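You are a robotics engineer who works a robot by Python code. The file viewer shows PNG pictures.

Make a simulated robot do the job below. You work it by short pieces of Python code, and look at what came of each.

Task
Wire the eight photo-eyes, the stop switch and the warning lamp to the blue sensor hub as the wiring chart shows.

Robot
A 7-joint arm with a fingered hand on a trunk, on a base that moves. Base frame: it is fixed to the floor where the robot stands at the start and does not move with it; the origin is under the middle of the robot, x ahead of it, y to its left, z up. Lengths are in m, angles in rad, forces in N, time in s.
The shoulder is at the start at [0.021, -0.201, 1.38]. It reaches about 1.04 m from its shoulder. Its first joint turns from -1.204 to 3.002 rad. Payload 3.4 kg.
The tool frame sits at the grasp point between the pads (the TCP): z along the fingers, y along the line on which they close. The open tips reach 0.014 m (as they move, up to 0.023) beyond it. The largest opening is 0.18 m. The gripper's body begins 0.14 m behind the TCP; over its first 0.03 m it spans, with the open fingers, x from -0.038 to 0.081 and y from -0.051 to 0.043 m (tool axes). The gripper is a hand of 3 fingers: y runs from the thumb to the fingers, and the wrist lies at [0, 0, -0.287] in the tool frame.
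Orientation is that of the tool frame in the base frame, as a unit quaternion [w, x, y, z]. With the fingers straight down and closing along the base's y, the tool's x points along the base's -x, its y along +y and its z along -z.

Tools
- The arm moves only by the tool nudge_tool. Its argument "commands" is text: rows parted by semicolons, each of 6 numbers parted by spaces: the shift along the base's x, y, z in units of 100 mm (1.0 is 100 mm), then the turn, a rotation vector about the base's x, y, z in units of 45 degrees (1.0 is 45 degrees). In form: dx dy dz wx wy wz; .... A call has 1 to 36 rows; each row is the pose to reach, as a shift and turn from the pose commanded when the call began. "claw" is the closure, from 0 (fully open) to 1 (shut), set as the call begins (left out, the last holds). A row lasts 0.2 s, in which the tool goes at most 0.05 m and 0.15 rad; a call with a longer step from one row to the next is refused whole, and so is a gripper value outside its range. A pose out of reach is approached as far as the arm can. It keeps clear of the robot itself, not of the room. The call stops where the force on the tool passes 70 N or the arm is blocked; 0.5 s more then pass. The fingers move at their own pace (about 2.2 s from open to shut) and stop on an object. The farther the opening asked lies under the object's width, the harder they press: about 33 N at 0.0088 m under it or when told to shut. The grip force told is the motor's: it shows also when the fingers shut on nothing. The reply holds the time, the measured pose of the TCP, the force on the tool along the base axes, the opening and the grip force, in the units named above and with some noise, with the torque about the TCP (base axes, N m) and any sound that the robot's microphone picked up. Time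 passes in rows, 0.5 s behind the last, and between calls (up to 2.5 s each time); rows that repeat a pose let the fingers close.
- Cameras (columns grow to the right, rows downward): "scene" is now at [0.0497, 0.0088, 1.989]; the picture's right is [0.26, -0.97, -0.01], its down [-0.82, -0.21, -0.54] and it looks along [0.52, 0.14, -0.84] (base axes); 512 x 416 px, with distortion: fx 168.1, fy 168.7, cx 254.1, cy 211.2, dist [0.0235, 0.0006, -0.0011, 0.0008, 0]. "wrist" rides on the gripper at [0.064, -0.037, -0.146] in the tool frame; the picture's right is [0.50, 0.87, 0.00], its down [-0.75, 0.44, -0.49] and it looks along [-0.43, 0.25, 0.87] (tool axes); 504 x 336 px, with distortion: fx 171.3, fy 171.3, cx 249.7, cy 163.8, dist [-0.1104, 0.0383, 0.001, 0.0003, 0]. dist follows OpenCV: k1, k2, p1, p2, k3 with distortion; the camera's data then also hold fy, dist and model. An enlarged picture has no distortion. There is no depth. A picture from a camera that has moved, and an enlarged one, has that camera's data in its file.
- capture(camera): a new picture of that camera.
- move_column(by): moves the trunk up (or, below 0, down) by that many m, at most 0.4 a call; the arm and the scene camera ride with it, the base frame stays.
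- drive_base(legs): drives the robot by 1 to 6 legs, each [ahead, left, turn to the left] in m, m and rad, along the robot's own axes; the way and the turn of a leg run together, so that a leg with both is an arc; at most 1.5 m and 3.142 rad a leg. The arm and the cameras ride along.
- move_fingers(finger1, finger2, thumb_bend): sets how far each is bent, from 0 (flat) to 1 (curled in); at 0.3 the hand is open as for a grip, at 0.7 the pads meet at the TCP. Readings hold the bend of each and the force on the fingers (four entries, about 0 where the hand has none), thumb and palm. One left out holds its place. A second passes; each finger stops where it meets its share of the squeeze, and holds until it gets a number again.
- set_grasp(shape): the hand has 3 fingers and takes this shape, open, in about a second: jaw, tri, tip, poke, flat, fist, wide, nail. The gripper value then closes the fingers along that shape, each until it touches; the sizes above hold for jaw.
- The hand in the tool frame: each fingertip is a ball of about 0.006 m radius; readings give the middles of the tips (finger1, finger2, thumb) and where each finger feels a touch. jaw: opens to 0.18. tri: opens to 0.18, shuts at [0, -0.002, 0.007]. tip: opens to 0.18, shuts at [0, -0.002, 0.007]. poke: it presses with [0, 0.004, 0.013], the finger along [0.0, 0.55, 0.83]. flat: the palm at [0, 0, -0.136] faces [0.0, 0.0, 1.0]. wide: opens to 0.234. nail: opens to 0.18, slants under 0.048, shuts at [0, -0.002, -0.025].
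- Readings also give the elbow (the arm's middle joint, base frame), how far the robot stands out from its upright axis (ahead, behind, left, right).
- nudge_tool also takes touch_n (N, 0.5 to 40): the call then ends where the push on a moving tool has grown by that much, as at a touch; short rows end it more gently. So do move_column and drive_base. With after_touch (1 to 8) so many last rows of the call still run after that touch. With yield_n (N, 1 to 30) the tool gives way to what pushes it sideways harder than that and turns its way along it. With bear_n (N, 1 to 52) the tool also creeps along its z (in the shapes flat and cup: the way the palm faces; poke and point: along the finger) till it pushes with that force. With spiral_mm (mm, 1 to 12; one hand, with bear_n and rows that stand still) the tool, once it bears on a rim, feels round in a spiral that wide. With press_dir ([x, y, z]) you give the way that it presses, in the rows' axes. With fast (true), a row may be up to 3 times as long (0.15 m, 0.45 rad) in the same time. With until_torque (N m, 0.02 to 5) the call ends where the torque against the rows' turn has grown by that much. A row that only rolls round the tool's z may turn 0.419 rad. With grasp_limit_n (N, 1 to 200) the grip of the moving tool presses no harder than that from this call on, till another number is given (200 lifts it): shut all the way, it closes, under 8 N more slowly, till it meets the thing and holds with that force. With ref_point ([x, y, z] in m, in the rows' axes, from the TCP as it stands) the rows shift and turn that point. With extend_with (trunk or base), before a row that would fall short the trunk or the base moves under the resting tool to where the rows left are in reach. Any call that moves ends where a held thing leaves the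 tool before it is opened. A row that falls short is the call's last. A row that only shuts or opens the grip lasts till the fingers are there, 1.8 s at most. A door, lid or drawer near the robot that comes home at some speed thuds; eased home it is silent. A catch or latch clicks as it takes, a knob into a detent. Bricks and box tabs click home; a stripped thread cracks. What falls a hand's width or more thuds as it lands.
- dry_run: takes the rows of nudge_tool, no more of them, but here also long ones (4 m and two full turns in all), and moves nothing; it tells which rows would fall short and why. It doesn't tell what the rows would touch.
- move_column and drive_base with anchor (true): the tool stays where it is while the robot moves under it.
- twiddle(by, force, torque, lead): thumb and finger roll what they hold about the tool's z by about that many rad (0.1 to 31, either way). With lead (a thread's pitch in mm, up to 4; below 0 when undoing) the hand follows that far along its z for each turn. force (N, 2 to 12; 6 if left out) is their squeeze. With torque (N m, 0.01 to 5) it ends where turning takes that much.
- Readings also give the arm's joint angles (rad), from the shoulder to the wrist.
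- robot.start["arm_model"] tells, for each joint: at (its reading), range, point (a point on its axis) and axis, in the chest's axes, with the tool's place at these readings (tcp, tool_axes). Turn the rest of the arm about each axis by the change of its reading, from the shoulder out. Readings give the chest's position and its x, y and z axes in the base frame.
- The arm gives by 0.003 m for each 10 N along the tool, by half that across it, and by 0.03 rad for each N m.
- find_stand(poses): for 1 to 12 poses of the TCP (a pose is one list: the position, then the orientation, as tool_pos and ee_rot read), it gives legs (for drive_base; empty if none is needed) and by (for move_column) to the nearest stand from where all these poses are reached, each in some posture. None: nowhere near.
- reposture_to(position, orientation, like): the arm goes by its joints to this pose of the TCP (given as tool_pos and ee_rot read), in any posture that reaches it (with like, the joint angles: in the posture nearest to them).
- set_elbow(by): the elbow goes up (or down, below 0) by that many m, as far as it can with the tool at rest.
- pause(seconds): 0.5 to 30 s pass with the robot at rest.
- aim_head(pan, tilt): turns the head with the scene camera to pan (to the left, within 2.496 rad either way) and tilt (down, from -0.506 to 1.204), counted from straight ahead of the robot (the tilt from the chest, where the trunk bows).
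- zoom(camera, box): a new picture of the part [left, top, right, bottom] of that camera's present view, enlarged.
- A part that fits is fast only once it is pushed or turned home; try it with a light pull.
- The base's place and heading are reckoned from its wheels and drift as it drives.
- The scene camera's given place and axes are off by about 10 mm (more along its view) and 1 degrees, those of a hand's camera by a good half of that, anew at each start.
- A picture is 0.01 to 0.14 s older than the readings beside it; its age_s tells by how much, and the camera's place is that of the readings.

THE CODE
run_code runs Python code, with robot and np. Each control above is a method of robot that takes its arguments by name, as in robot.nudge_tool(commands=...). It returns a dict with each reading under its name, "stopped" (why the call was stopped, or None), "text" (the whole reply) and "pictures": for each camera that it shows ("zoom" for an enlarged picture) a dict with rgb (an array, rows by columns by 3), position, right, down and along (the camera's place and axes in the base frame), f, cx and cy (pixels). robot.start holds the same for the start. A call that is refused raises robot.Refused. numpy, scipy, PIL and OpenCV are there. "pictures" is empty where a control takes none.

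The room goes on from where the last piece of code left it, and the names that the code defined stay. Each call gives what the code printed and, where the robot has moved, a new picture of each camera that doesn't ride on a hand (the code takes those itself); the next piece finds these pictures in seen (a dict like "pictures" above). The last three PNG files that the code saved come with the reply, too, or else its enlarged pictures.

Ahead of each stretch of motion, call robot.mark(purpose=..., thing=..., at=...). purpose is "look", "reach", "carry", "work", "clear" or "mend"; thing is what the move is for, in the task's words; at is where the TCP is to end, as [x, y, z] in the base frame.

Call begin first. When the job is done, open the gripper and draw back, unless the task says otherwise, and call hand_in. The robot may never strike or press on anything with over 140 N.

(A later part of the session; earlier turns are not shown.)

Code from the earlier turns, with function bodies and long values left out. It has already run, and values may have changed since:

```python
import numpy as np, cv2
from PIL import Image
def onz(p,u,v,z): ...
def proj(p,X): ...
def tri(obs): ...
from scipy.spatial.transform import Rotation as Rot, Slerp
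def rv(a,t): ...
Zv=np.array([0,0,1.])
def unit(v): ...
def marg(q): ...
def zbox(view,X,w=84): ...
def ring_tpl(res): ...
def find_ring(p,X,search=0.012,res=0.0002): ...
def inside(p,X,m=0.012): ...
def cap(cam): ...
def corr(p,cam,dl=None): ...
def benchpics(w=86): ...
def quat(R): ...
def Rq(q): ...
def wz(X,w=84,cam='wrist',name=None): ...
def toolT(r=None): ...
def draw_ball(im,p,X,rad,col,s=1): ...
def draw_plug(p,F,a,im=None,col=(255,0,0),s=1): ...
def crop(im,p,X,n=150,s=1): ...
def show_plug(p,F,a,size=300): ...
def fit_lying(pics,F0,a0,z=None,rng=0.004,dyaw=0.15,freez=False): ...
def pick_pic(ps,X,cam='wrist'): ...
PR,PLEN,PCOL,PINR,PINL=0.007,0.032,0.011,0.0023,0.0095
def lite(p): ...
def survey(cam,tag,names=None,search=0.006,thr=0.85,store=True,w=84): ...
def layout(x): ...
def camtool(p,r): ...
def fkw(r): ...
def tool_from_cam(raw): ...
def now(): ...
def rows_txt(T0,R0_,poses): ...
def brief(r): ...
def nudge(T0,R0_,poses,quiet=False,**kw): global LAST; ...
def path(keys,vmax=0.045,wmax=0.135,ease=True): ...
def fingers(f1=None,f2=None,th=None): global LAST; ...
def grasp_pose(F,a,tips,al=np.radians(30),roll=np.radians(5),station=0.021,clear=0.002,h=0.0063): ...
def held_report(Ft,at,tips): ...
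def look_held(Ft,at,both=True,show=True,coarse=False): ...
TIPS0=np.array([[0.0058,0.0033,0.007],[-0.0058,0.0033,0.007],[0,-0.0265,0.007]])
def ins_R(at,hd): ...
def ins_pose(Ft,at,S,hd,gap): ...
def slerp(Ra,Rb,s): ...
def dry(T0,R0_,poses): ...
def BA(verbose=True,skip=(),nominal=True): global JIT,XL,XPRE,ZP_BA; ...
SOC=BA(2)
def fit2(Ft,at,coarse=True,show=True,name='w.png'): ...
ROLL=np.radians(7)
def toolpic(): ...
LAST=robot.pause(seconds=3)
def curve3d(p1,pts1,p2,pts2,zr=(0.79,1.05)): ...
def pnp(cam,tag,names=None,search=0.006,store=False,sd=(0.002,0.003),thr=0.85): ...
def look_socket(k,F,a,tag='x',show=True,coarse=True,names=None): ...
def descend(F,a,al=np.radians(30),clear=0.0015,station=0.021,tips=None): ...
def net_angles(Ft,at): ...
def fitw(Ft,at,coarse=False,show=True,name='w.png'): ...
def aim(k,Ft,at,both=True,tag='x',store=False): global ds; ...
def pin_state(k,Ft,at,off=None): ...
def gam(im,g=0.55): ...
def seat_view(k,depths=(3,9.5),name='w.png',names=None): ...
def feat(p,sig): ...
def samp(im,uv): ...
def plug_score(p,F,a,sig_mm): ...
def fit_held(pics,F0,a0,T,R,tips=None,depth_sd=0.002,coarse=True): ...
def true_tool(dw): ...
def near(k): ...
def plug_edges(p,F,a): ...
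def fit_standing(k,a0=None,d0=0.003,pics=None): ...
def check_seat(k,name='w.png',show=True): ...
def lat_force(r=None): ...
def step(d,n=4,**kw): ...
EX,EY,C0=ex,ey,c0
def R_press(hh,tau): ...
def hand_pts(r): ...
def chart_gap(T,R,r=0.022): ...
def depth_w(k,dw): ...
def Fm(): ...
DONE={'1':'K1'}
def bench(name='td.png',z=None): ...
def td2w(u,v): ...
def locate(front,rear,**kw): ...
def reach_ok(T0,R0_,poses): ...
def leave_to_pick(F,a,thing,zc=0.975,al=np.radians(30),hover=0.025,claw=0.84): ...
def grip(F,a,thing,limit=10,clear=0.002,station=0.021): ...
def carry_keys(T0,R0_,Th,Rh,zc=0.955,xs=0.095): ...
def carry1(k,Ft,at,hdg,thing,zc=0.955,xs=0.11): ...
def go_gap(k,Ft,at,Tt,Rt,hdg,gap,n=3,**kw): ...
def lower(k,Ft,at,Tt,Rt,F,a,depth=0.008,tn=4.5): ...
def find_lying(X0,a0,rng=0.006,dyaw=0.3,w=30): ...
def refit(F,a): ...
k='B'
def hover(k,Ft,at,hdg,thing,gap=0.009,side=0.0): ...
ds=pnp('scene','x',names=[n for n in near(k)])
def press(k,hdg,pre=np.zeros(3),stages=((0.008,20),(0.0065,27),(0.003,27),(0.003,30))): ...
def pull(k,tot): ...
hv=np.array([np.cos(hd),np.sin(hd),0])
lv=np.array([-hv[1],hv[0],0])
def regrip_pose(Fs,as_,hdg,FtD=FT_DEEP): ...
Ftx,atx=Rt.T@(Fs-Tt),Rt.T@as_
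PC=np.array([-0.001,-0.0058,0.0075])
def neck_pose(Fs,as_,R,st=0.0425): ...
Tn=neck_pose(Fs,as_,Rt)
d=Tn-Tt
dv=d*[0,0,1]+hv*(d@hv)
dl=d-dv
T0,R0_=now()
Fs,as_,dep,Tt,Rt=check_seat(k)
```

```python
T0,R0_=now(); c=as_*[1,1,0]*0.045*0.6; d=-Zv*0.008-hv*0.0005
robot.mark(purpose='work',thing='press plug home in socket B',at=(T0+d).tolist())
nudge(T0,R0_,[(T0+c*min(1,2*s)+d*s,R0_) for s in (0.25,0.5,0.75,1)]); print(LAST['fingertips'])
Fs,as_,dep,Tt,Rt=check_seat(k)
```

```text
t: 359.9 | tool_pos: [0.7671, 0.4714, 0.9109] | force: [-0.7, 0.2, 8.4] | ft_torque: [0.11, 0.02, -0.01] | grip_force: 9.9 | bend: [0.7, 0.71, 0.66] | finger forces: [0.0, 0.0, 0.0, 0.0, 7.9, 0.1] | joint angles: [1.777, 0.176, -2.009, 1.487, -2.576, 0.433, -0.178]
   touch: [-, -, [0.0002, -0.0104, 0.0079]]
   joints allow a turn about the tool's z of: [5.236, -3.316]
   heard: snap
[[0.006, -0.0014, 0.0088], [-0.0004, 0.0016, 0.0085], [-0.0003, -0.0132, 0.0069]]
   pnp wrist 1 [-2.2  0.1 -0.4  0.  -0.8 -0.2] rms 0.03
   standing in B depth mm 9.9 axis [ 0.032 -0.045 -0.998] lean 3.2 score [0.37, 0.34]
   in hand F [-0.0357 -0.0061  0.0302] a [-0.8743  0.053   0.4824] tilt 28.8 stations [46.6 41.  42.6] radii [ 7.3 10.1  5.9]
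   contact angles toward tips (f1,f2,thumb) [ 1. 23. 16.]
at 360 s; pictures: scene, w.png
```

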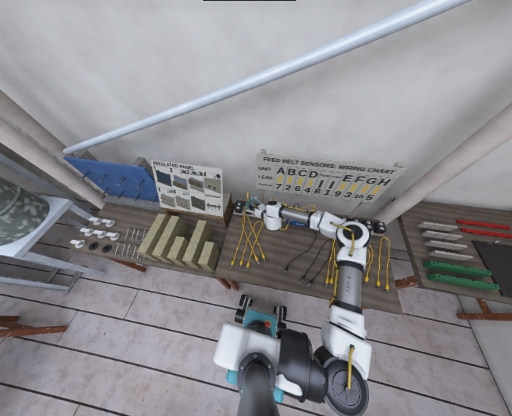

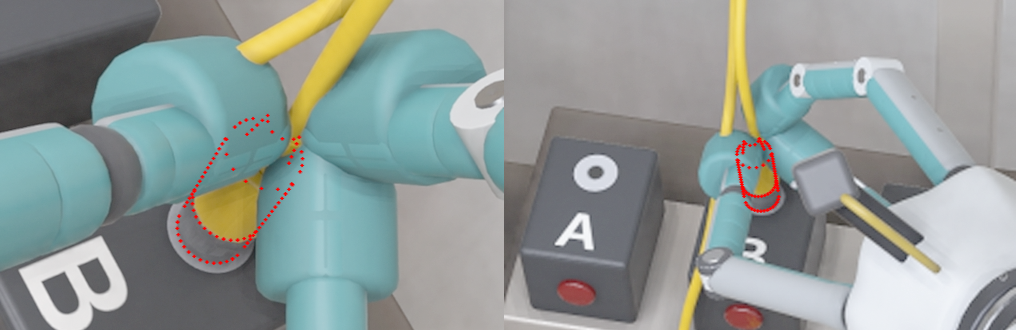

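```python
def pull(k,tot=np.zeros(3),per=0.00062,lim=None):
    T0,R0_=now(); f=Fm(); dz=(f[2]+3.0)*per; d=-tot*[1,1,0]*0.8+Zv*dz
    robot.mark(purpose='work',thing='light pull on plug in socket '+k,at=(T0+d*0.4).tolist())
    nudge(T0,R0_,[(T0+d*s,R0_) for s in (0.4,0.75,1)],**({} if lim is None else dict(claw=1.0,grasp_limit_n=lim)))
    dw=pnp('wrist','x',names=near(k)); Fs,as_,dep,sc_,q=depth_w(k,dw); print('   pull',Fm(),'depth',round(dep,1),round(sc_,2),as_)
    Image.fromarray(draw_plug(q,Fs,as_,gam(q['rgb']))).save('w.png'); return Fm()[2],dep
pull(k)
out=bench('td.png')
```

```text
t: 361.4 | tool_pos: [0.768, 0.471, 0.9122] | force: [-0.1, 0.4, -0.1] | ft_torque: [-0.05, 0.04, 0.0] | grip_force: 7.0 | bend: [0.7, 0.71, 0.66] | finger forces: [0.0, 0.0, 0.0, 0.1, 4.3, 0.0] | joint angles: [1.792, 0.175, -2.018, 1.491, -2.553, 0.431, -0.185]
   touch: [-, -, [0.0004, -0.0094, 0.0077]]
   joints allow a turn about the tool's z of: [5.236, -3.491]
   pnp wrist 1 [-0.7  0.3 -0.1 -0.1 -0.3 -0.1] rms 0.01
   pull [-0.1  0.4 -0.1] depth 9.9 0.39 [-0.0091 -0.002  -1.    ]
at 361 s; pictures: scene, w.png, td.png
```

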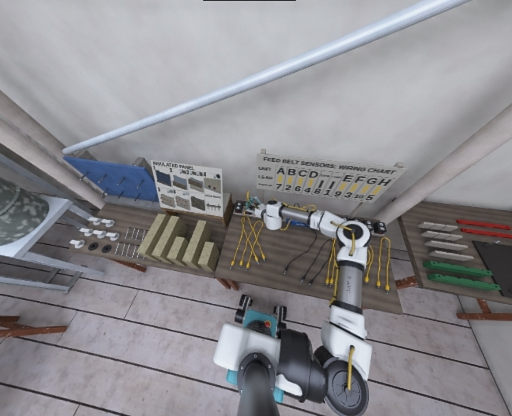

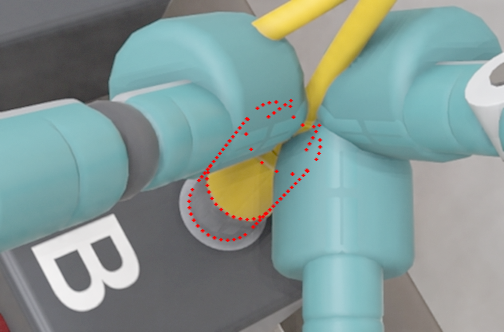

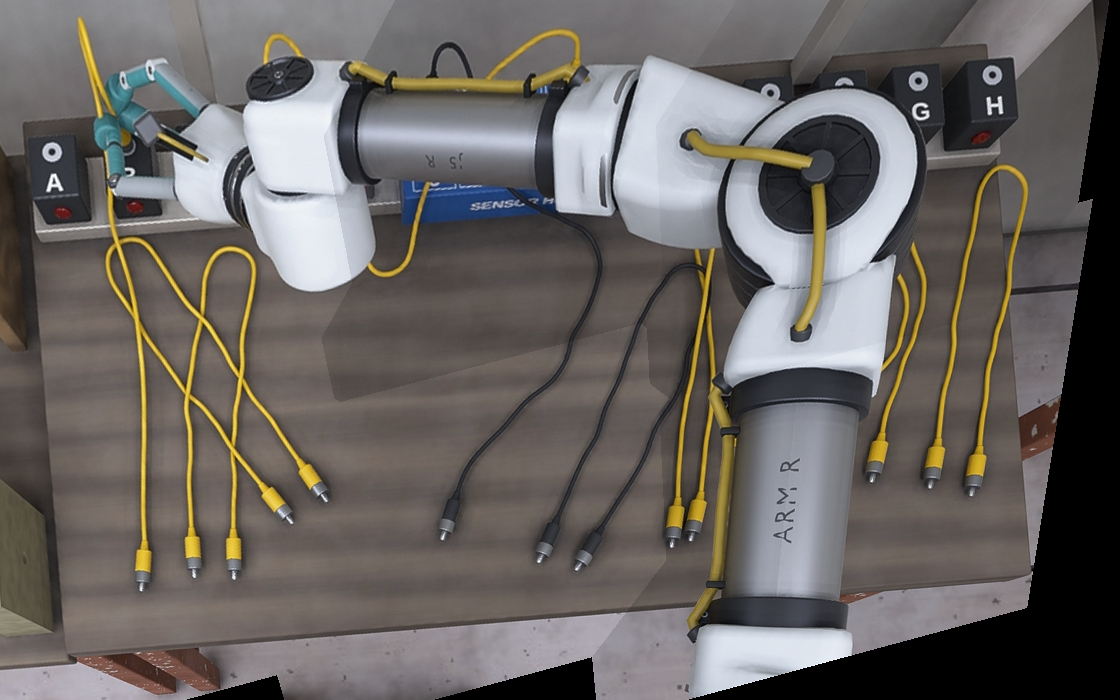

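```python
T0,R0_=now(); nudge(T0,R0_,[(T0+Zv*0.004,R0_)]*2)
dw=pnp('wrist','x',names=near(k)); Fs,as_,dep,sc_,q=depth_w(k,dw); print(Fm(),dep,sc_)
if dep>8.8:
    DONE['B']='L1'
    F,a=locate((143,581),(144,549))
    Tg,Rg=leave_to_pick(F,a,'yellow lead plug for hub port 2')
    fingers(0.70,0.70,0.61)
    F2,a2,s=refit(F,a)
    s1=wz(SOC['7']-EX*0.01,36,'scene',name='s.png')
```

```text
t: 361.9 | tool_pos: [0.768, 0.4708, 0.915] | force: [0.0, 0.1, -3.9] | ft_torque: [-0.07, 0.01, 0.02] | grip_force: 4.8 | bend: [0.7, 0.71, 0.66] | finger forces: [0.1, 0.0, 0.0, 0.0, 2.1, 0.0] | joint angles: [1.801, 0.175, -2.019, 1.492, -2.543, 0.431, -0.188]
   touch: [-, -, [-0.0026, -0.0103, 0.0091]]
   joints allow a turn about the tool's z of: [5.236, -3.491]
   pnp wrist 1 [-1.4 -0.2 -0.4  0.2 -0.6 -0.1] rms 0.02
[ 0.   0.1 -3.9] 10.093393068861047 0.4061197933992859
scene fit [0.3673 0.4779 0.8078] [-0.9982  0.0598  0.    ] 0.6
chart gap 42 rows 18
t: 367.4 | tool_pos: [0.3883, 0.4674, 0.8446] | force: [-0.4, 0.1, 0.1] | ft_torque: [0.0, -0.03, -0.03] | grip_force: 0.1 | bend: [0.64, 0.64, 0.64] | finger forces: [0.0, 0.1, 0.1, 0.0, 0.0, 0.1] | joint angles: [1.7, -0.209, -2.072, 1.182, -0.803, 1.377, -0.326]
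   joints allow a turn about the tool's z of: [2.967, -2.793]
t: 368.6 | tool_pos: [0.3902, 0.4666, 0.8442] | force: [-0.1, 0.1, -0.1] | mean force: [0.11, 0.01, -0.21] | ft_torque: [-0.05, -0.01, 0.01] | grip_force: 0.1 | bend: [0.69, 0.7, 0.61] | finger forces: [0.0, 0.1, 0.0, 0.0, 0.1, 0.0] | joint angles: [1.698, -0.208, -2.073, 1.18, -0.805, 1.377, -0.328]
   tips [[0.006, 0.004, 0.0078], [-0.0063, 0.004, 0.0082], [0.0003, -0.0275, 0.0069]] gap 0.016
hover fit [0.3664 0.466  0.8078] [-0.9929 -0.1188  0.    ] 0.68 shift [ -0.9 -11.9   0. ]
at 369 s; pictures: scene, w.png, s.png
```

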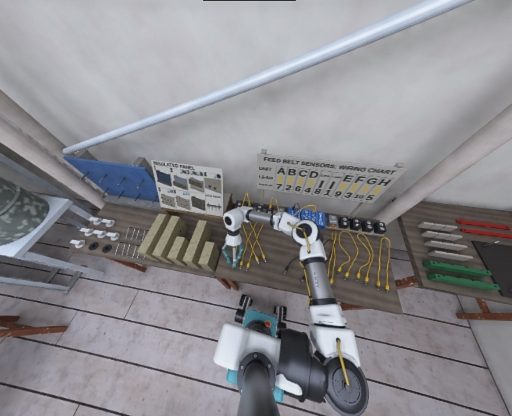

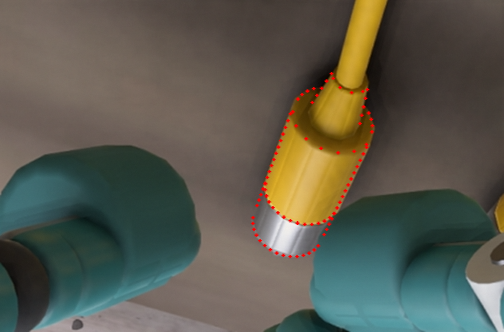

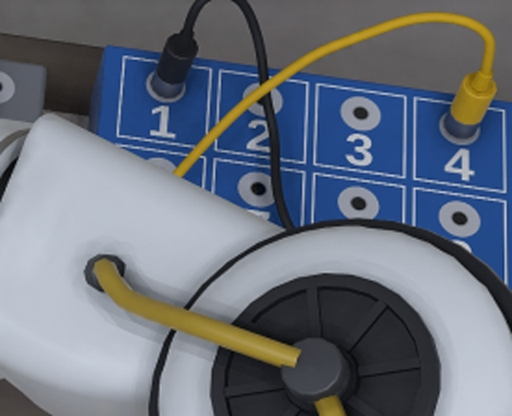

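```python
def descend(F,a,al=np.radians(30),clear=0.0015,station=0.021,tips=None):
    tips=TIPS0 if tips is None else tips
    p=corr(wz(F-a*0.012),'wrist'); F2,a2,s=fit_lying([p],F,a,rng=0.002,dyaw=0); print('wrist fit',F2,a2,round(s,2),'shift',((F2-F)*1000).round(1))
    if s<0.4: Image.fromarray(draw_plug(p,F2,a2)).save('w.png'); raise RuntimeError('poor fit')
    T0,R0_=now(); Tg,Rg=grasp_pose(F2,a2,tips,al=al,roll=ROLL,clear=clear,h=0.006,station=station)
    hs=[h for h in (0.020,0.015,0.010,0.006,0.003,0.0015,0.0,-0.001,-0.002,-0.003,-0.004) if h<T0[2]-Tg[2]-0.002]
    poses=[(Tg+[0,0,h],Rg) for h in hs]
    ang=Rot.from_matrix(Rg@R0_.T).magnitude(); n=int(ang/0.11)
    poses=[(T0+(poses[0][0]-T0)*(i+1)/(n+1),slerp(R0_,Rg,(i+1)/(n+1))) for i in range(n)]+poses
    nudge(T0,R0_,poses,touch_n=2.0)
    T1,R1=now(); print('   off',((T1-Tg)*1000).round(1))
    return F2,a2,T1,R1
Ft,at=grip(F2,a2,'yellow lead plug for hub port 2',station=0.022)
```

```text
wrist fit [0.3663 0.4661 0.8078] [-0.9928 -0.1199  0.    ] 0.69 shift [-0.   0.1  0. ]
stopped: stopped in row 11: the force on the tool changed by as much as was asked; the commanded pose now lies on the row's line, as far along as the tool got | t: 371.2 | tool_pos: [0.3926, 0.4589, 0.817] | force: [0.6, 0.4, 2.8] | ft_torque: [0.03, 0.0, 0.02] | grip_force: 0.9 | bend: [0.7, 0.7, 0.61] | finger forces: [0.0, 0.0, 0.0, 0.0, 1.6, 0.1] | joint angles: [1.648, -0.272, -2.101, 1.077, -0.852, 1.456, -0.501]
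   touch: [-, -, [0.0042, -0.0291, 0.0149]]
   joints allow a turn about the tool's z of: [3.665, -2.618]
   stopped in row 11: the force on the tool changed by as much as was asked; the commanded pose now lies on the row's line, as far along as the tool got
   off [ 0.1 -0.4  1.8]
t: 372.7 | tool_pos: [0.3933, 0.4611, 0.8176] | force: [-0.2, 0.4, 0.5] | mean force: [0.04, -0.27, -0.02] | ft_torque: [0.02, 0.01, 0.0] | grip_force: 7.3 | bend: [0.7, 0.71, 0.63] | finger forces: [0.1, 0.0, 0.1, 0.0, 7.4, 0.0] | joint angles: [1.646, -0.276, -2.103, 1.073, -0.852, 1.456, -0.501]
   touch: [-, -, [0.0, -0.0175, 0.0064]]
   joints allow a turn about the tool's z of: [3.665, -2.618]
   in hand F [-0.0181 -0.0098  0.0194] a [-0.8654  0.0052  0.501 ] tilt 30.1 stations [24.9 17.6 21.9] radii [11.7 11.9 11.2]
   score 0.47
   contact angles toward tips (f1,f2,thumb) [-6. 14. 11.]
at 373 s; pictures: scene, w.png
```

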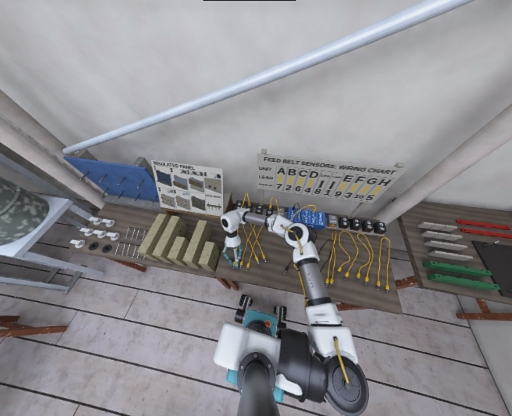

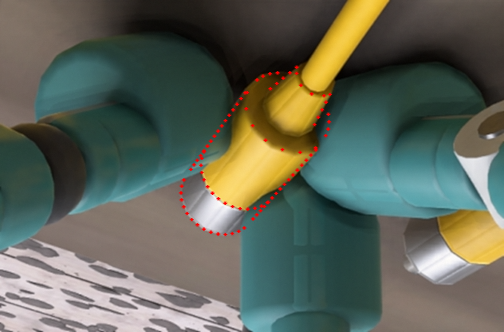

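```python
def carry1(k,Ft,at,hdg,thing,zc=0.955,xs=0.11,side=0.0,vmax=0.03):
    T0,R0_=now(); Th,Rh=ins_pose(Ft,at,SOC[k],hdg,0.010); keys=carry_keys(T0,R0_,Th+EY*side,Rh,zc,xs)
    poses=[(T0+Zv*h_,R0_) for h_ in (0.005,0.013)]+path([(T0+Zv*0.013,R0_)]+keys,vmax=vmax,wmax=0.11)
    if not reach_ok(T0,R0_,poses+[(Th,Rh)]): raise RuntimeError('reach')
    robot.mark(purpose='carry',thing=thing,at=Th.tolist())
    nudge(T0,R0_,poses)
    if LAST['stopped']: raise RuntimeError('stopped')
    F1_,a1_,T,R,im=fitw(Ft,at,show=False); print('   turned in hand by',np.degrees(np.arccos(min(1,a1_@at))).round(1))
    s1=wz(SOC[k]-EX*0.07,56,'scene'); Image.fromarray(np.hstack([im,s1['rgb'][42:374]])).save('w.png')
    return F1_,a1_
k='2'; hd=np.radians(35)
Ft,at=carry1(k,Ft,at,hd,'yellow lead plug for hub port 2',zc=0.975,side=0.03,vmax=0.027)
out=bench('td.png')
```

```text
t: 378.5 | tool_pos: [0.6974, 0.1618, 0.9752] | force: [0.1, -1.0, -0.3] | ft_torque: [-0.03, 0.02, -0.02] | grip_force: 9.9 | bend: [0.7, 0.71, 0.63] | finger forces: [0.0, 0.1, 0.1, 0.1, 8.2, 0.0] | joint angles: [2.005, 0.979, -2.107, 2.072, -2.447, 0.456, -0.443]
   touch: [-, -, [0.0012, -0.0164, 0.0077]]
   joints allow a turn about the tool's z of: [5.411, -3.142]
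   in hand F [-0.0184 -0.0096  0.0189] a [-0.9135  0.0074  0.4067] tilt 24.0 stations [25.  17.3 21.7] radii [11.6 12.2 11.7]
   score 0.48
   contact angles toward tips (f1,f2,thumb) [ 4. 20. 19.]
   turned in hand by 6.1
at 378 s; pictures: scene, w.png, td.png
```

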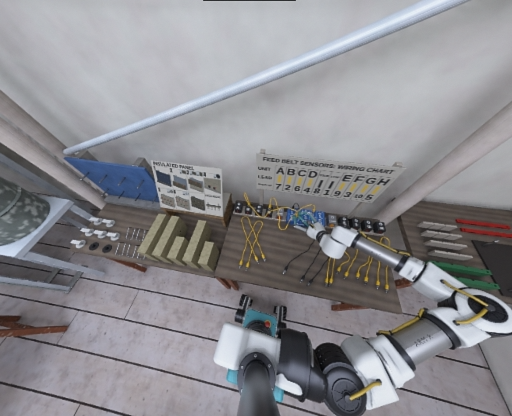

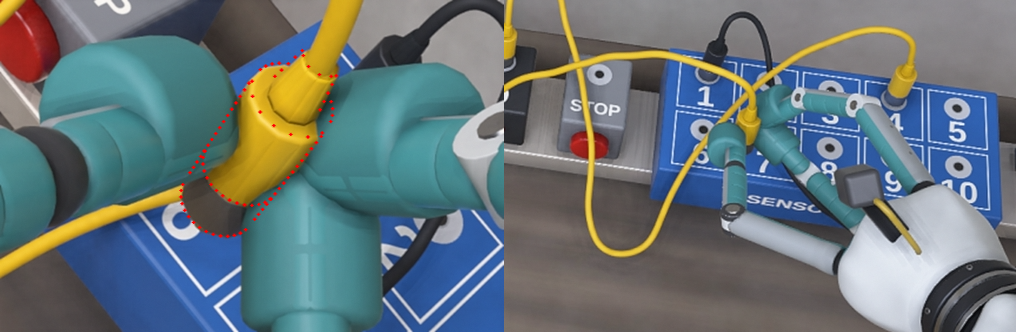

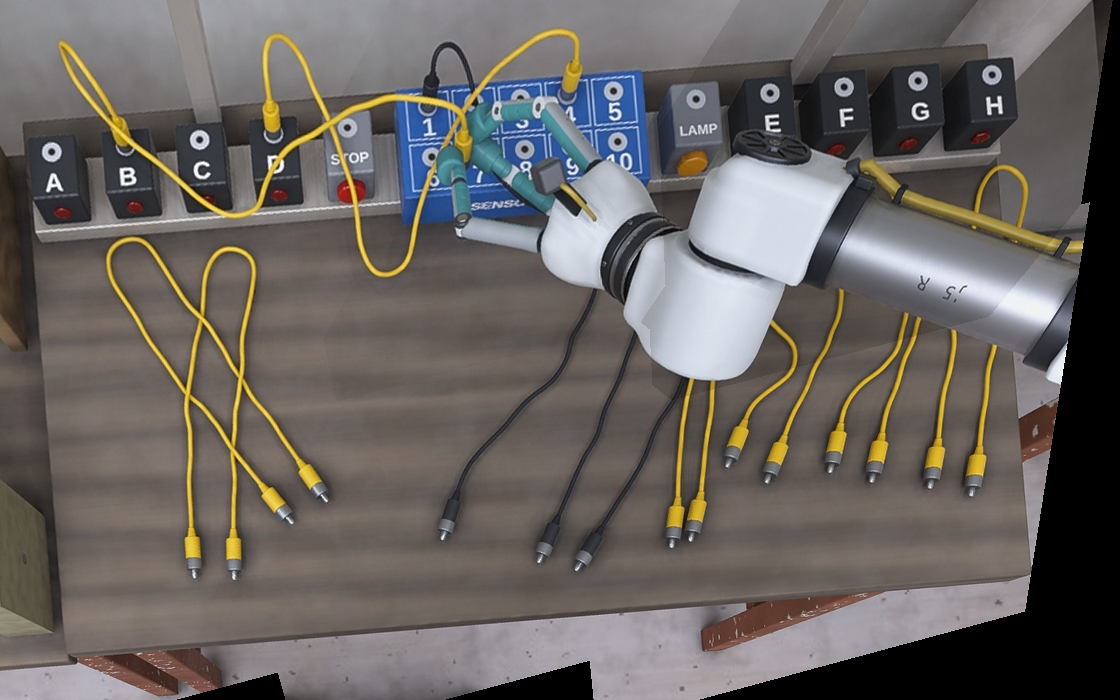

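```python
dw=pnp('wrist','x',names=near(k))
pw=corr(wz(SOC['2']-EX*0.02+Zv*0.04,170),'wrist',dw); ps=corr(wz(SOC['7']+Zv*0.03,34,'scene'),'scene',ds)
Image.fromarray(cv2.resize(gam(pw['rgb'],0.8),None,fx=2,fy=2,interpolation=cv2.INTER_CUBIC)).save('w.png'); Image.fromarray(cv2.resize(gam(ps['rgb'],0.8),None,fx=2,fy=2,interpolation=cv2.INTER_CUBIC)).save('s.png')
print(pw['position'],ps['position'])
```

```text
pnp wrist 5 [-1.3  0.7  0.   0.6 -2.  -0.2] rms 0.18
[0.6091 0.1428 1.1011] [0.1721 0.263  1.8036]
at 378 s; pictures: w.png, s.png
```

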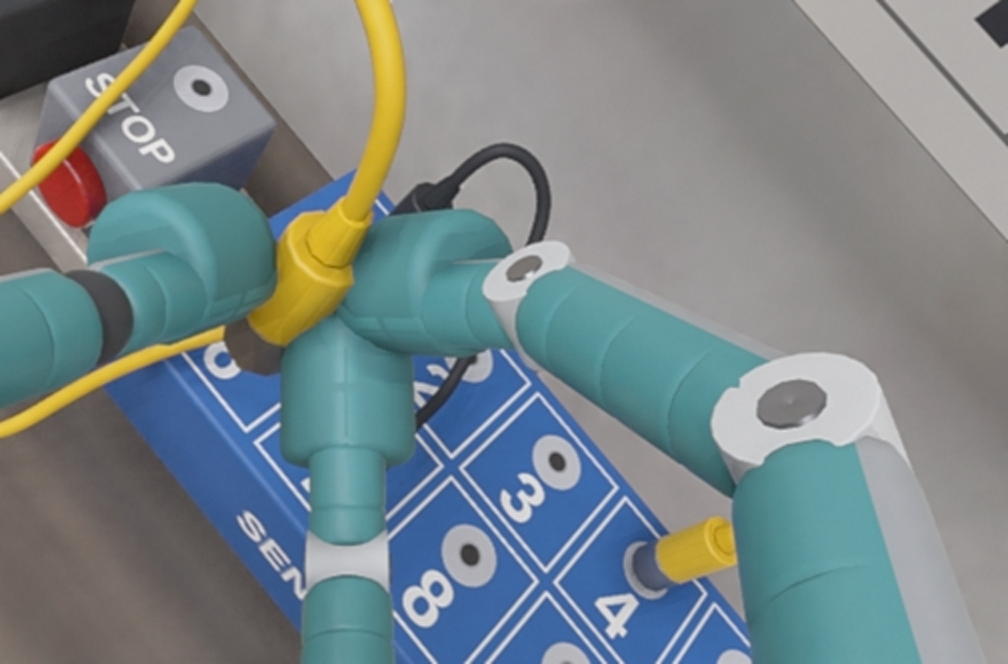

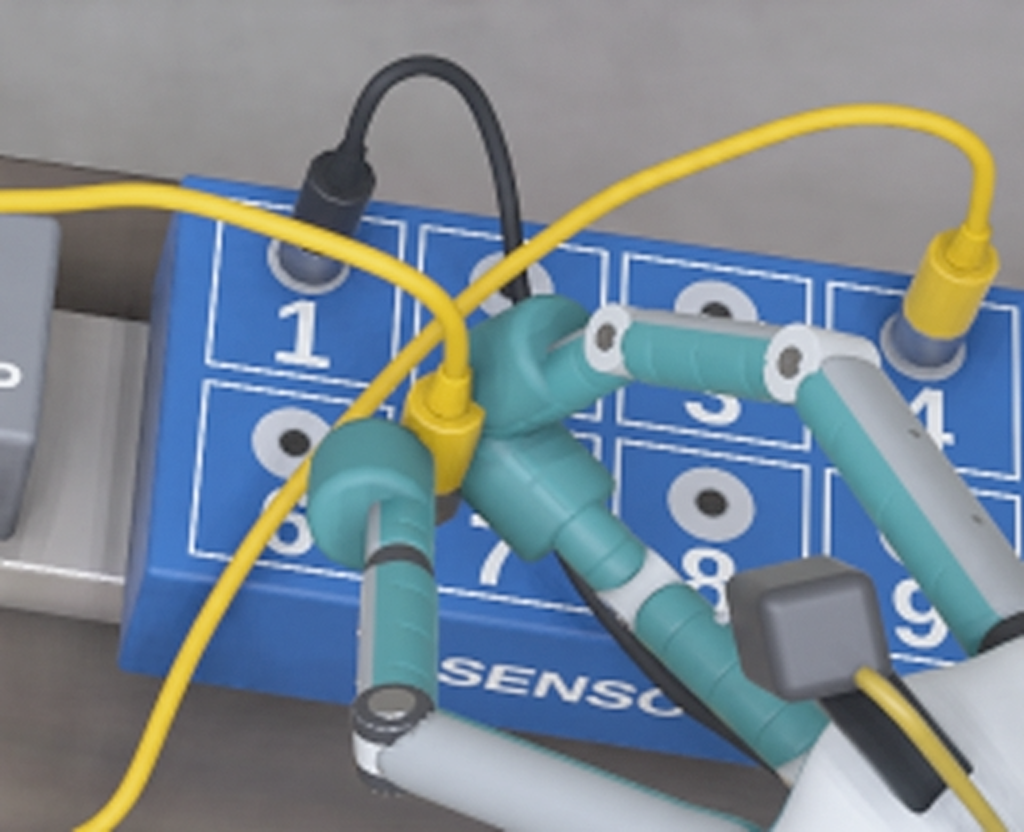

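```python
def match(ps,sp,pw,wp,zr=(0.80,1.05),s=2):
    wp=np.array(wp,float)/s; W=np.vstack([np.linspace(wp[i],wp[i+1],30) for i in range(len(wp)-1)])
    for (u,v) in sp:
        zs=np.arange(zr[0],zr[1],0.001); X=np.array([onz(ps,u/s,v/s,z) for z in zs]); uv=proj(pw,X)
        dd=np.min(np.linalg.norm(uv[:,None]-W[None],axis=2),axis=1); loc=[i for i in range(1,len(zs)-1) if dd[i]<=dd[i-1] and dd[i]<dd[i+1] and dd[i]<2.5]
        print((u,v),[X[i].round(3).tolist() for i in loc])
print('K1'); match(ps,[(375,85),(425,65),(480,110),(505,190),(518,280)],pw,[(455,180),(480,157),(505,150),(530,163),(543,195),(538,240),(500,310),(468,358),(445,395),(418,420)])
print('L4'); match(ps,[(365,405),(300,478),(240,565),(185,670),(140,780)],pw,[(300,310),(222,334),(150,354),(95,380),(40,412),(0,430)])
```

```text
K1
(375, 85) [[0.814, 0.193, 0.921]]
(425, 65) [[0.822, 0.184, 0.921]]
(480, 110) [[0.836, 0.168, 0.89], [0.833, 0.168, 0.893], [0.831, 0.168, 0.896], [0.83, 0.169, 0.898], [0.826, 0.169, 0.903], [0.824, 0.169, 0.906], [0.821, 0.17, 0.91], [0.819, 0.17, 0.913], [0.816, 0.171, 0.917]]
(505, 190) [[0.813, 0.16, 0.894], [0.812, 0.161, 0.896], [0.81, 0.161, 0.899], [0.808, 0.161, 0.902], [0.806, 0.162, 0.905], [0.754, 0.17, 0.978]]
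(518, 280) [[0.802, 0.153, 0.878], [0.8, 0.153, 0.881], [0.799, 0.153, 0.883], [0.712, 0.169, 1.01]]
L4
(365, 405) []
(300, 478) [[0.738, 0.191, 0.884]]
(240, 565) [[0.722, 0.199, 0.87]]
(185, 670) [[0.704, 0.206, 0.853]]
(140, 780) [[0.685, 0.21, 0.836]]
at 378 s; pictures: none, as the robot has not moved
```

```python
def tip_pose(Ft,at,P,hdg):
    R=ins_R(at,hdg); return np.array(P)+Zv*PINL-R@Ft,R
T0,R0_=now()
keys=[(T0,R0_),tip_pose(Ft,at,[0.725,0.14,0.905],hd),tip_pose(Ft,at,[0.755,0.128,0.885],hd),tip_pose(Ft,at,[0.785,0.13,0.880],hd)]
poses=path(keys,vmax=0.018,wmax=0.08)
if reach_ok(T0,R0_,poses):
    robot.mark(purpose='carry',thing='yellow lead plug for hub port 2',at=ins_pose(Ft,at,SOC[k],hd,0.008)[0].tolist())
    nudge(T0,R0_,poses)
    Ft,at,T,R,im=fitw(Ft,at,show=False)
    pw=wz(SOC['2']-EX*0.02+Zv*0.03,170); ps=wz(SOC['7']+Zv*0.03,36,'scene')
    Image.fromarray(np.hstack([im,gam(pw['rgb'],0.8)[:332]])).save('w.png'); Image.fromarray(cv2.resize(gam(ps['rgb'],0.8),None,fx=2,fy=2,interpolation=cv2.INTER_CUBIC)).save('s.png')
```

```text
t: 381.0 | tool_pos: [0.7818, 0.1168, 0.9131] | force: [-0.8, -0.3, 0.0] | ft_torque: [-0.02, -0.03, 0.0] | grip_force: 9.8 | bend: [0.7, 0.71, 0.63] | finger forces: [0.1, 0.1, 0.0, 0.1, 8.2, 0.0] | joint angles: [1.613, 0.995, -1.868, 1.728, -2.457, 0.169, -0.695]
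   touch: [-, -, [0.0007, -0.0171, 0.0082]]
   joints allow a turn about the tool's z of: [5.76, -2.793]
   in hand F [-0.0189 -0.0095  0.0194] a [-0.9193  0.0106  0.3933] tilt 23.2 stations [25.6 17.9 22.4] radii [11.6 12.3 11.9]
   score 0.45
   contact angles toward tips (f1,f2,thumb) [ 7. 22. 22.]
at 381 s; pictures: scene, w.png, s.png
```

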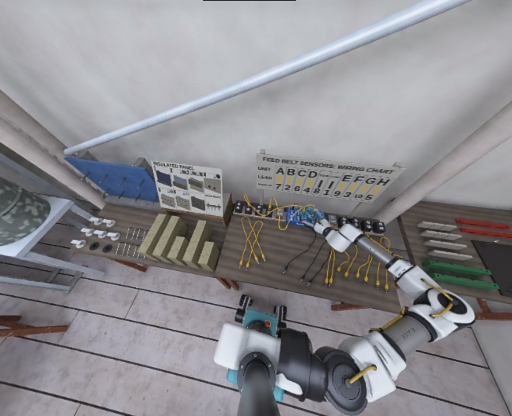

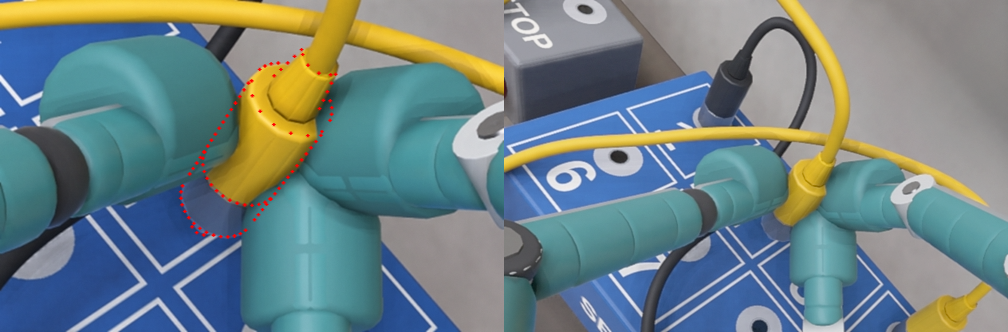

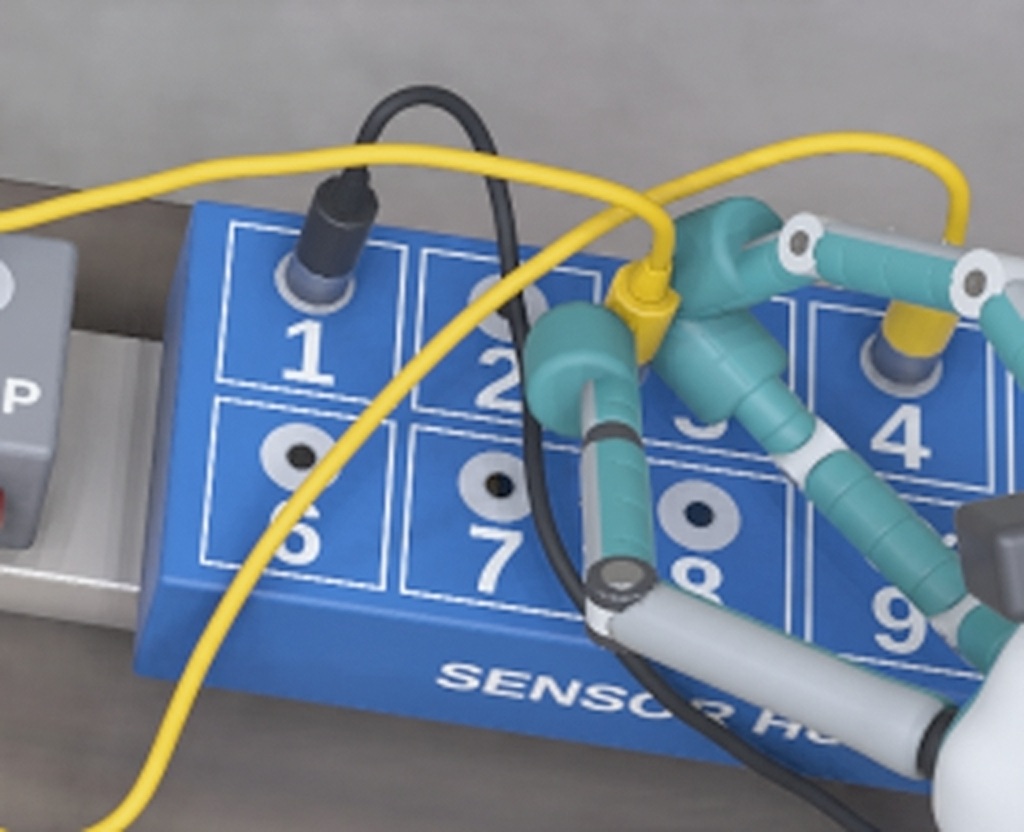

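```python
T0,R0_=now()
keys=[(T0,R0_),tip_pose(Ft,at,[0.807,0.137,0.876],hd),tip_pose(Ft,at,SOC['2']+[0.0,-0.001,0.007],hd)]
poses=path(keys,vmax=0.009,wmax=0.08)
nudge(T0,R0_,poses)
Ft,at,Tt,Rt,F,a=aim(k,Ft,at); net_angles(Ft,at)
ps=wz(SOC['7']+Zv*0.03,36,'scene'); Image.fromarray(cv2.resize(gam(ps['rgb'],0.8),None,fx=2,fy=2,interpolation=cv2.INTER_CUBIC)).save('s.png')
```

```text
t: 382.5 | tool_pos: [0.8047, 0.1374, 0.9062] | force: [-0.6, -0.2, -0.3] | ft_torque: [0.02, 0.02, -0.03] | grip_force: 4.7 | bend: [0.7, 0.71, 0.63] | finger forces: [0.1, 0.1, 0.0, 0.0, 4.3, 0.0] | joint angles: [1.545, 0.92, -1.799, 1.642, -2.475, 0.162, -0.695]
   touch: [-, -, [0.0014, -0.017, 0.008]]
   joints allow a turn about the tool's z of: [5.76, -2.793]
   pnp wrist 4 [-0.3  0.3  0.5  2.1 -3.1  0.6] rms 0.26
   wrist only: tip-hole [ 1.  -0.2  6. ] axis [ 0.042  0.012 -0.999] score 0.44
   both: tip-hole [ 0.7 -0.4  6.5] axis [ 0.048  0.011 -0.999] score [0.42, 0.35]
   in hand F [-0.0186 -0.0093  0.0198] a [-0.901   0.0328  0.4326] tilt 25.6 stations [25.3 17.8 22.7] radii [11.9 12.4 11.5]
   contact angles toward tips (f1,f2,thumb) [ 4. 21. 20.]
at 383 s; pictures: scene, w.png, s.png
```

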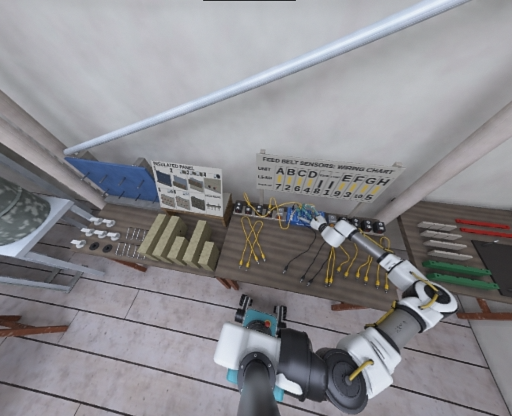

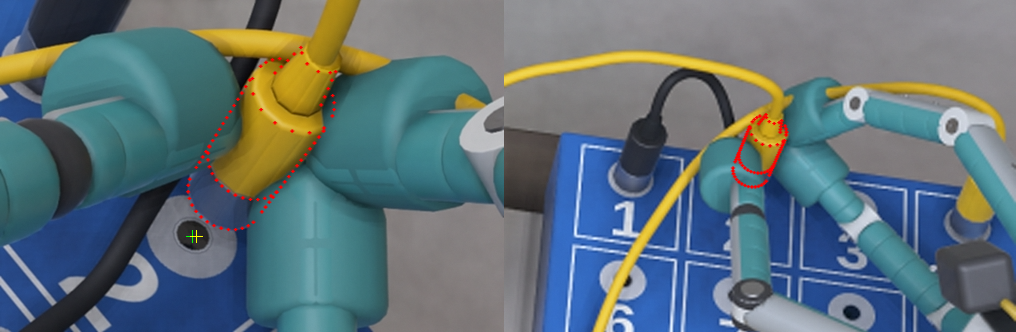

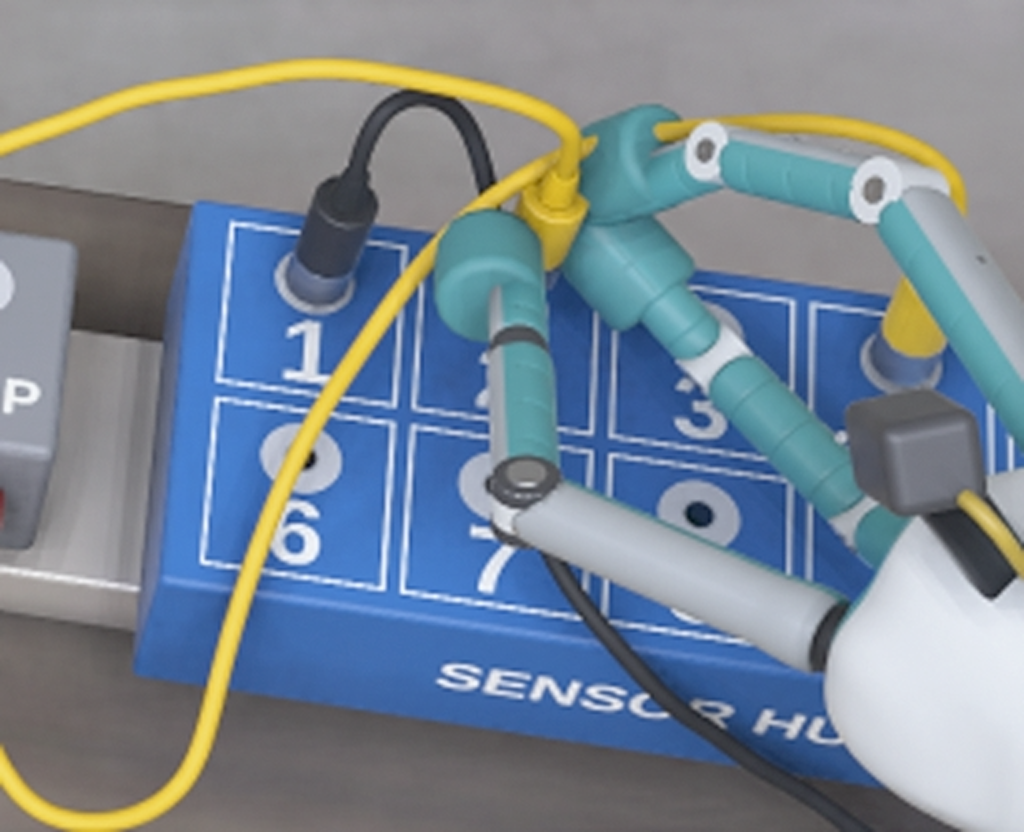

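```python
def lower(k,Ft,at,Tt,Rt,F,a,depth=0.009,tn=5.0):
    e=(SOC[k]-(F+a*PINL))*[1,1,0]; g=(F+a*PINL-SOC[k])[2]
    ds_=np.arange(0.002,g+depth+1e-4,0.002)
    poses=[(Tt+e-Zv*d_,Rt) for d_ in ds_]
    robot.mark(purpose='work',thing='plug into socket '+k,at=poses[-1][0].tolist())
    nudge(Tt,Rt,poses,touch_n=tn)
lower(k,Ft,at,Tt,Rt,F,a)
Fs,as_,dep,Tt,Rt=check_seat(k)
```

```text
t: 384.6 | tool_pos: [0.8041, 0.1382, 0.8916] | force: [-0.8, -1.2, 0.9] | ft_torque: [0.01, 0.02, -0.03] | grip_force: 6.9 | bend: [0.71, 0.71, 0.66] | finger forces: [0.0, 0.1, 0.1, 0.1, 0.1, 0.0] | joint angles: [1.487, 0.92, -1.758, 1.634, -2.503, 0.161, -0.7]
   joints allow a turn about the tool's z of: [5.76, -2.618]
   pnp wrist 5 [-0.1 -0.2  1.6  0.4 -2.7 -0.4] rms 0.83
   standing in 2 depth mm 1.1 axis [-0.192 -0.252 -0.948] lean 18.5 score [0.3, 0.34]
   in hand F [-0.0112 -0.0096  0.0211] a [-0.9895  0.1103  0.0929] tilt 5.3 stations [15.5  7.8 12.5] radii [15.8 15.8 14.8]
   contact angles toward tips (f1,f2,thumb) [42. 46. 55.]
at 385 s; pictures: scene, w.png
```

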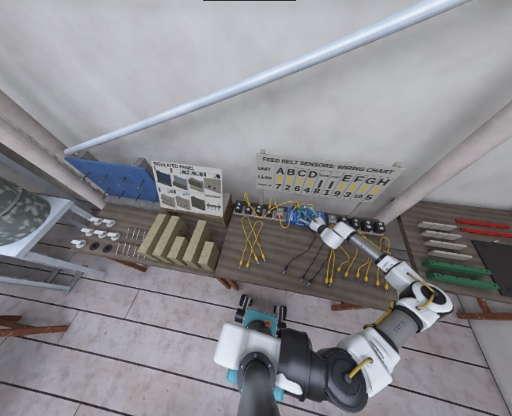

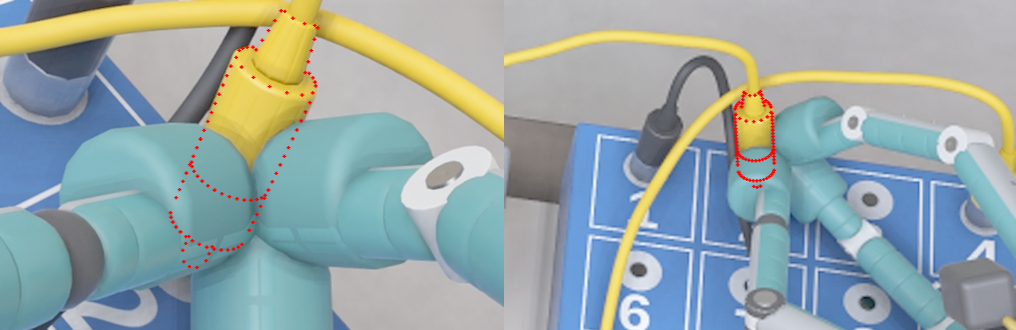

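```python
dw=pnp('wrist','x',names=near(k)); Tt,Rt=true_tool(dw)
q=corr(wz(SOC[k]+[0.005,0.005,0.028],84),'wrist',dw); q2=corr(wz(SOC[k]+[0,0,0.02],16,'scene'),'scene',ds)
F,a,s=fit_held([q,q2],Fs,as_,Tt,Rt,coarse=True); print(F,a,s,'tip-hole',(F+a*PINL-SOC[k])*1000,[plug_score(p,F,a,0.25) for p in (q,q2)])
print(LAST['fingertips'])
im=np.hstack([draw_plug(q,F,a,gam(q['rgb'],0.7))[:330],draw_plug(q2,F,a,gam(q2['rgb'],0.7))[43:373]]); im2=np.hstack([gam(q['rgb'],0.7)[:330],gam(q2['rgb'],0.7)[43:373]])
Image.fromarray(np.vstack([im,im2])).save('w.png')
```

```text
pnp wrist 5 [-0.1 -0.2  1.6  0.4 -2.7 -0.4] rms 0.83
[0.8187 0.1576 0.8708] [ 0.0378 -0.1756 -0.9837] 0.34947494221507636 tip-hole [ 9.6229  3.019  -2.8482] [np.float64(0.25763098387495525), np.float64(0.4475534341944711)]
[[0.004, -0.002, 0.0069], [-0.0038, -0.002, 0.007], [-0.0003, -0.0117, 0.0052]]
at 385 s; pictures: w.png
```

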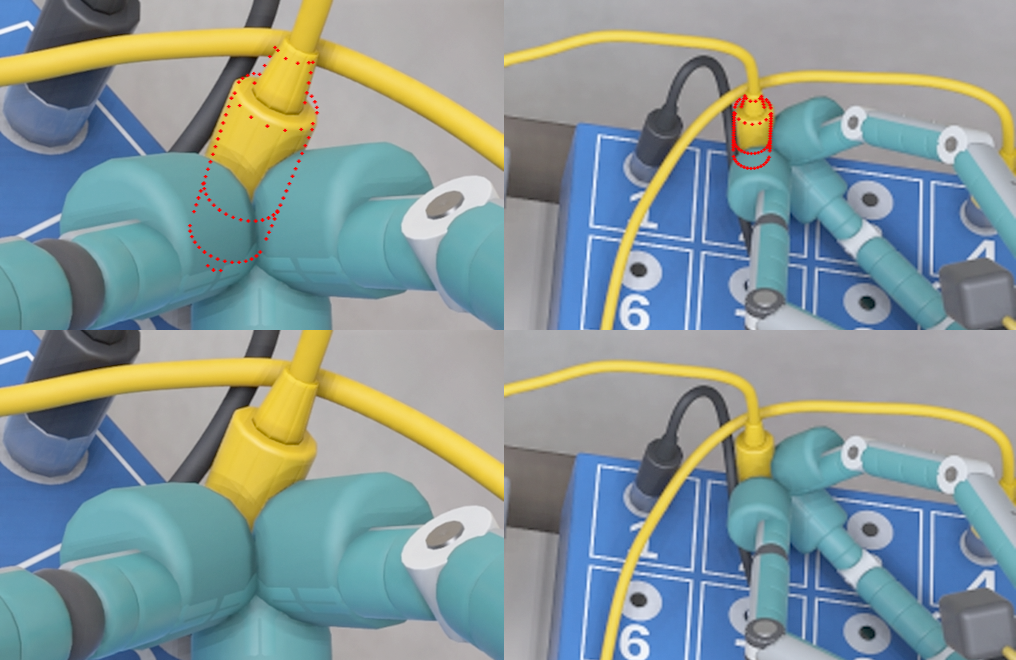

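```python
qa=corr(wz(SOC[k]+[0.008,0.008,0.04],60),'wrist',dw); qb=q2
A=cv2.resize(gam(qa['rgb'],0.7),None,fx=2,fy=2,interpolation=cv2.INTER_CUBIC)[:660,200:800]; B=cv2.resize(gam(qb['rgb'],0.7)[90:255,175:325],None,fx=4,fy=4,interpolation=cv2.INTER_CUBIC)
Image.fromarray(np.hstack([A,B])).save('w.png')
```

```text
at 385 s; pictures: w.png
```

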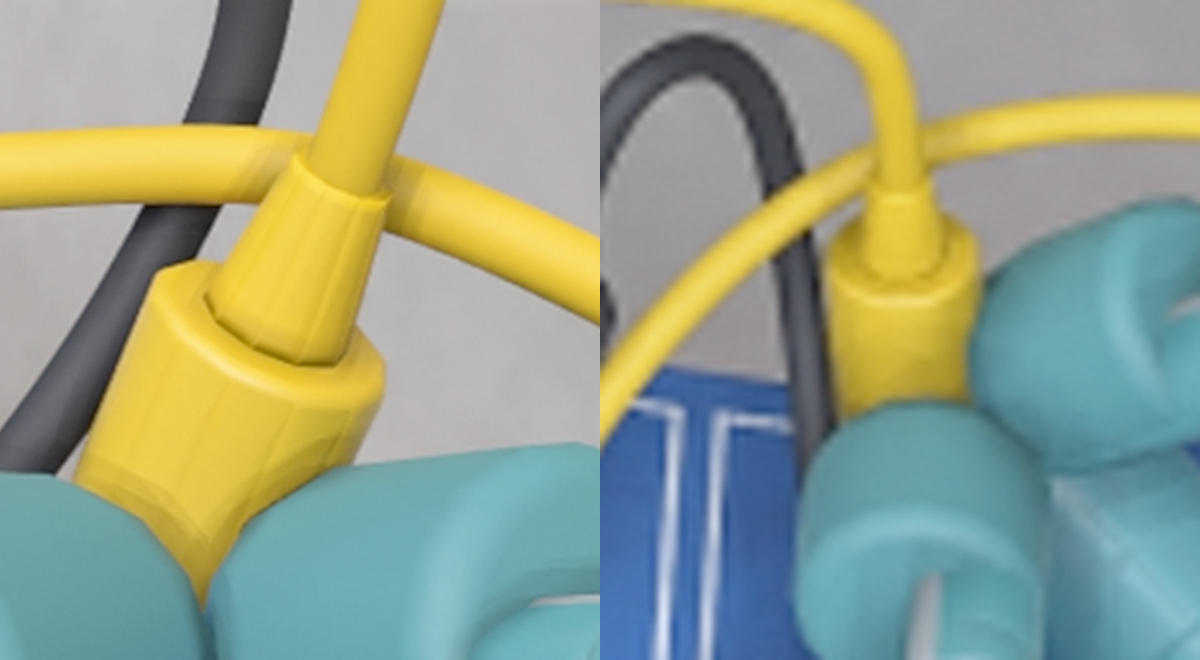

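```python
fa=lambda u,v:(qa,(u+200-0.5)/2,(v-0.5)/2); fb=lambda u,v:(qb,175+(u-600-1.5)/4,90+(v-1.5)/4)
Xs,e1=tri([fa(274,328),fb(903,252)]); Xn,e2=tri([fa(343,172),fb(899,188)])
print(Xs,e1,Xn,e2,unit(Xs-Xn),np.linalg.norm(Xs-Xn))
d=SOC[k]-Xs; print('shoulder to hole',np.linalg.norm(d),unit(d))
# apparent width of barrel
w=np.hypot(385-160,385-272)/2; print('dist from width',qa['f']*0.014/w,np.linalg.norm(Xs-qa['position']))
```

```text
[0.8165 0.1626 0.9033] 6.171728873414563e-05 [0.817  0.1648 0.9136] 0.0003843231910815225 [-0.0431 -0.2099 -0.9768] 0.010512311705720558
shoulder to hole 0.040801123178581075 [-0.1739 -0.2359 -0.9561]
dist from width 0.15483415800003206 0.1618119997088105
at 385 s; pictures: none, as the robot has not moved
```

```python
robot.mark(purpose='mend',thing='plug leaning at hub port 2',at=now()[0].tolist())
fingers(0.70,0.70,0.595)
dw=pnp('wrist','x',names=near(k)); Tt,Rt=true_tool(dw)
q=corr(wz(SOC[k]+[0.005,0.005,0.024],84),'wrist',dw); q2=corr(wz(SOC[k]+[0,0,0.02],16,'scene'),'scene',ds)
a0=unit([-0.1,-0.22,-0.97]); F,a,s=fit_held([q,q2],Xs+a0*0.032,a0,Tt,Rt,coarse=True); print(F,a,s,'tip-hole',(F+a*PINL-SOC[k])*1000,[plug_score(p,F,a,0.25) for p in (q,q2)])
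im=np.hstack([draw_plug(q,F,a,gam(q['rgb'],0.7))[:330],draw_plug(q2,F,a,gam(q2['rgb'],0.7))[43:373]]); im2=np.hstack([gam(q['rgb'],0.7)[:330],gam(q2['rgb'],0.7)[43:373]])
Image.fromarray(np.vstack([im,im2])).save('w.png')
```

```text
t: 386.1 | tool_pos: [0.8042, 0.1383, 0.8917] | force: [0.3, -1.3, 0.7] | mean force: [-0.19, -0.23, 1.27] | ft_torque: [-0.08, 0.01, 0.04] | grip_force: 0.6 | bend: [0.7, 0.7, 0.59] | finger forces: [0.1, 1.8, 0.0, 0.1, 0.1, 0.0] | joint angles: [1.491, 0.918, -1.761, 1.634, -2.501, 0.162, -0.7]
   touch: [-, [-0.035, 0.0146, -0.0168], -]
   tips [[0.0066, 0.0041, 0.0076], [-0.005, 0.0008, 0.0073], [-0.0002, -0.0311, 0.0078]] gap 0.0202
   pnp wrist 5 [-0.2 -0.1  1.6  0.8 -1.8 -0.5] rms 0.66
[0.8177 0.1487 0.876 ] [ 0.2171 -0.3368 -0.9162] 0.26339963254052334 tip-hole [10.3171 -7.4033  2.9331] [np.float64(0.23307944877493675), np.float64(0.30111361856111163)]
at 386 s; pictures: scene, w.png
```

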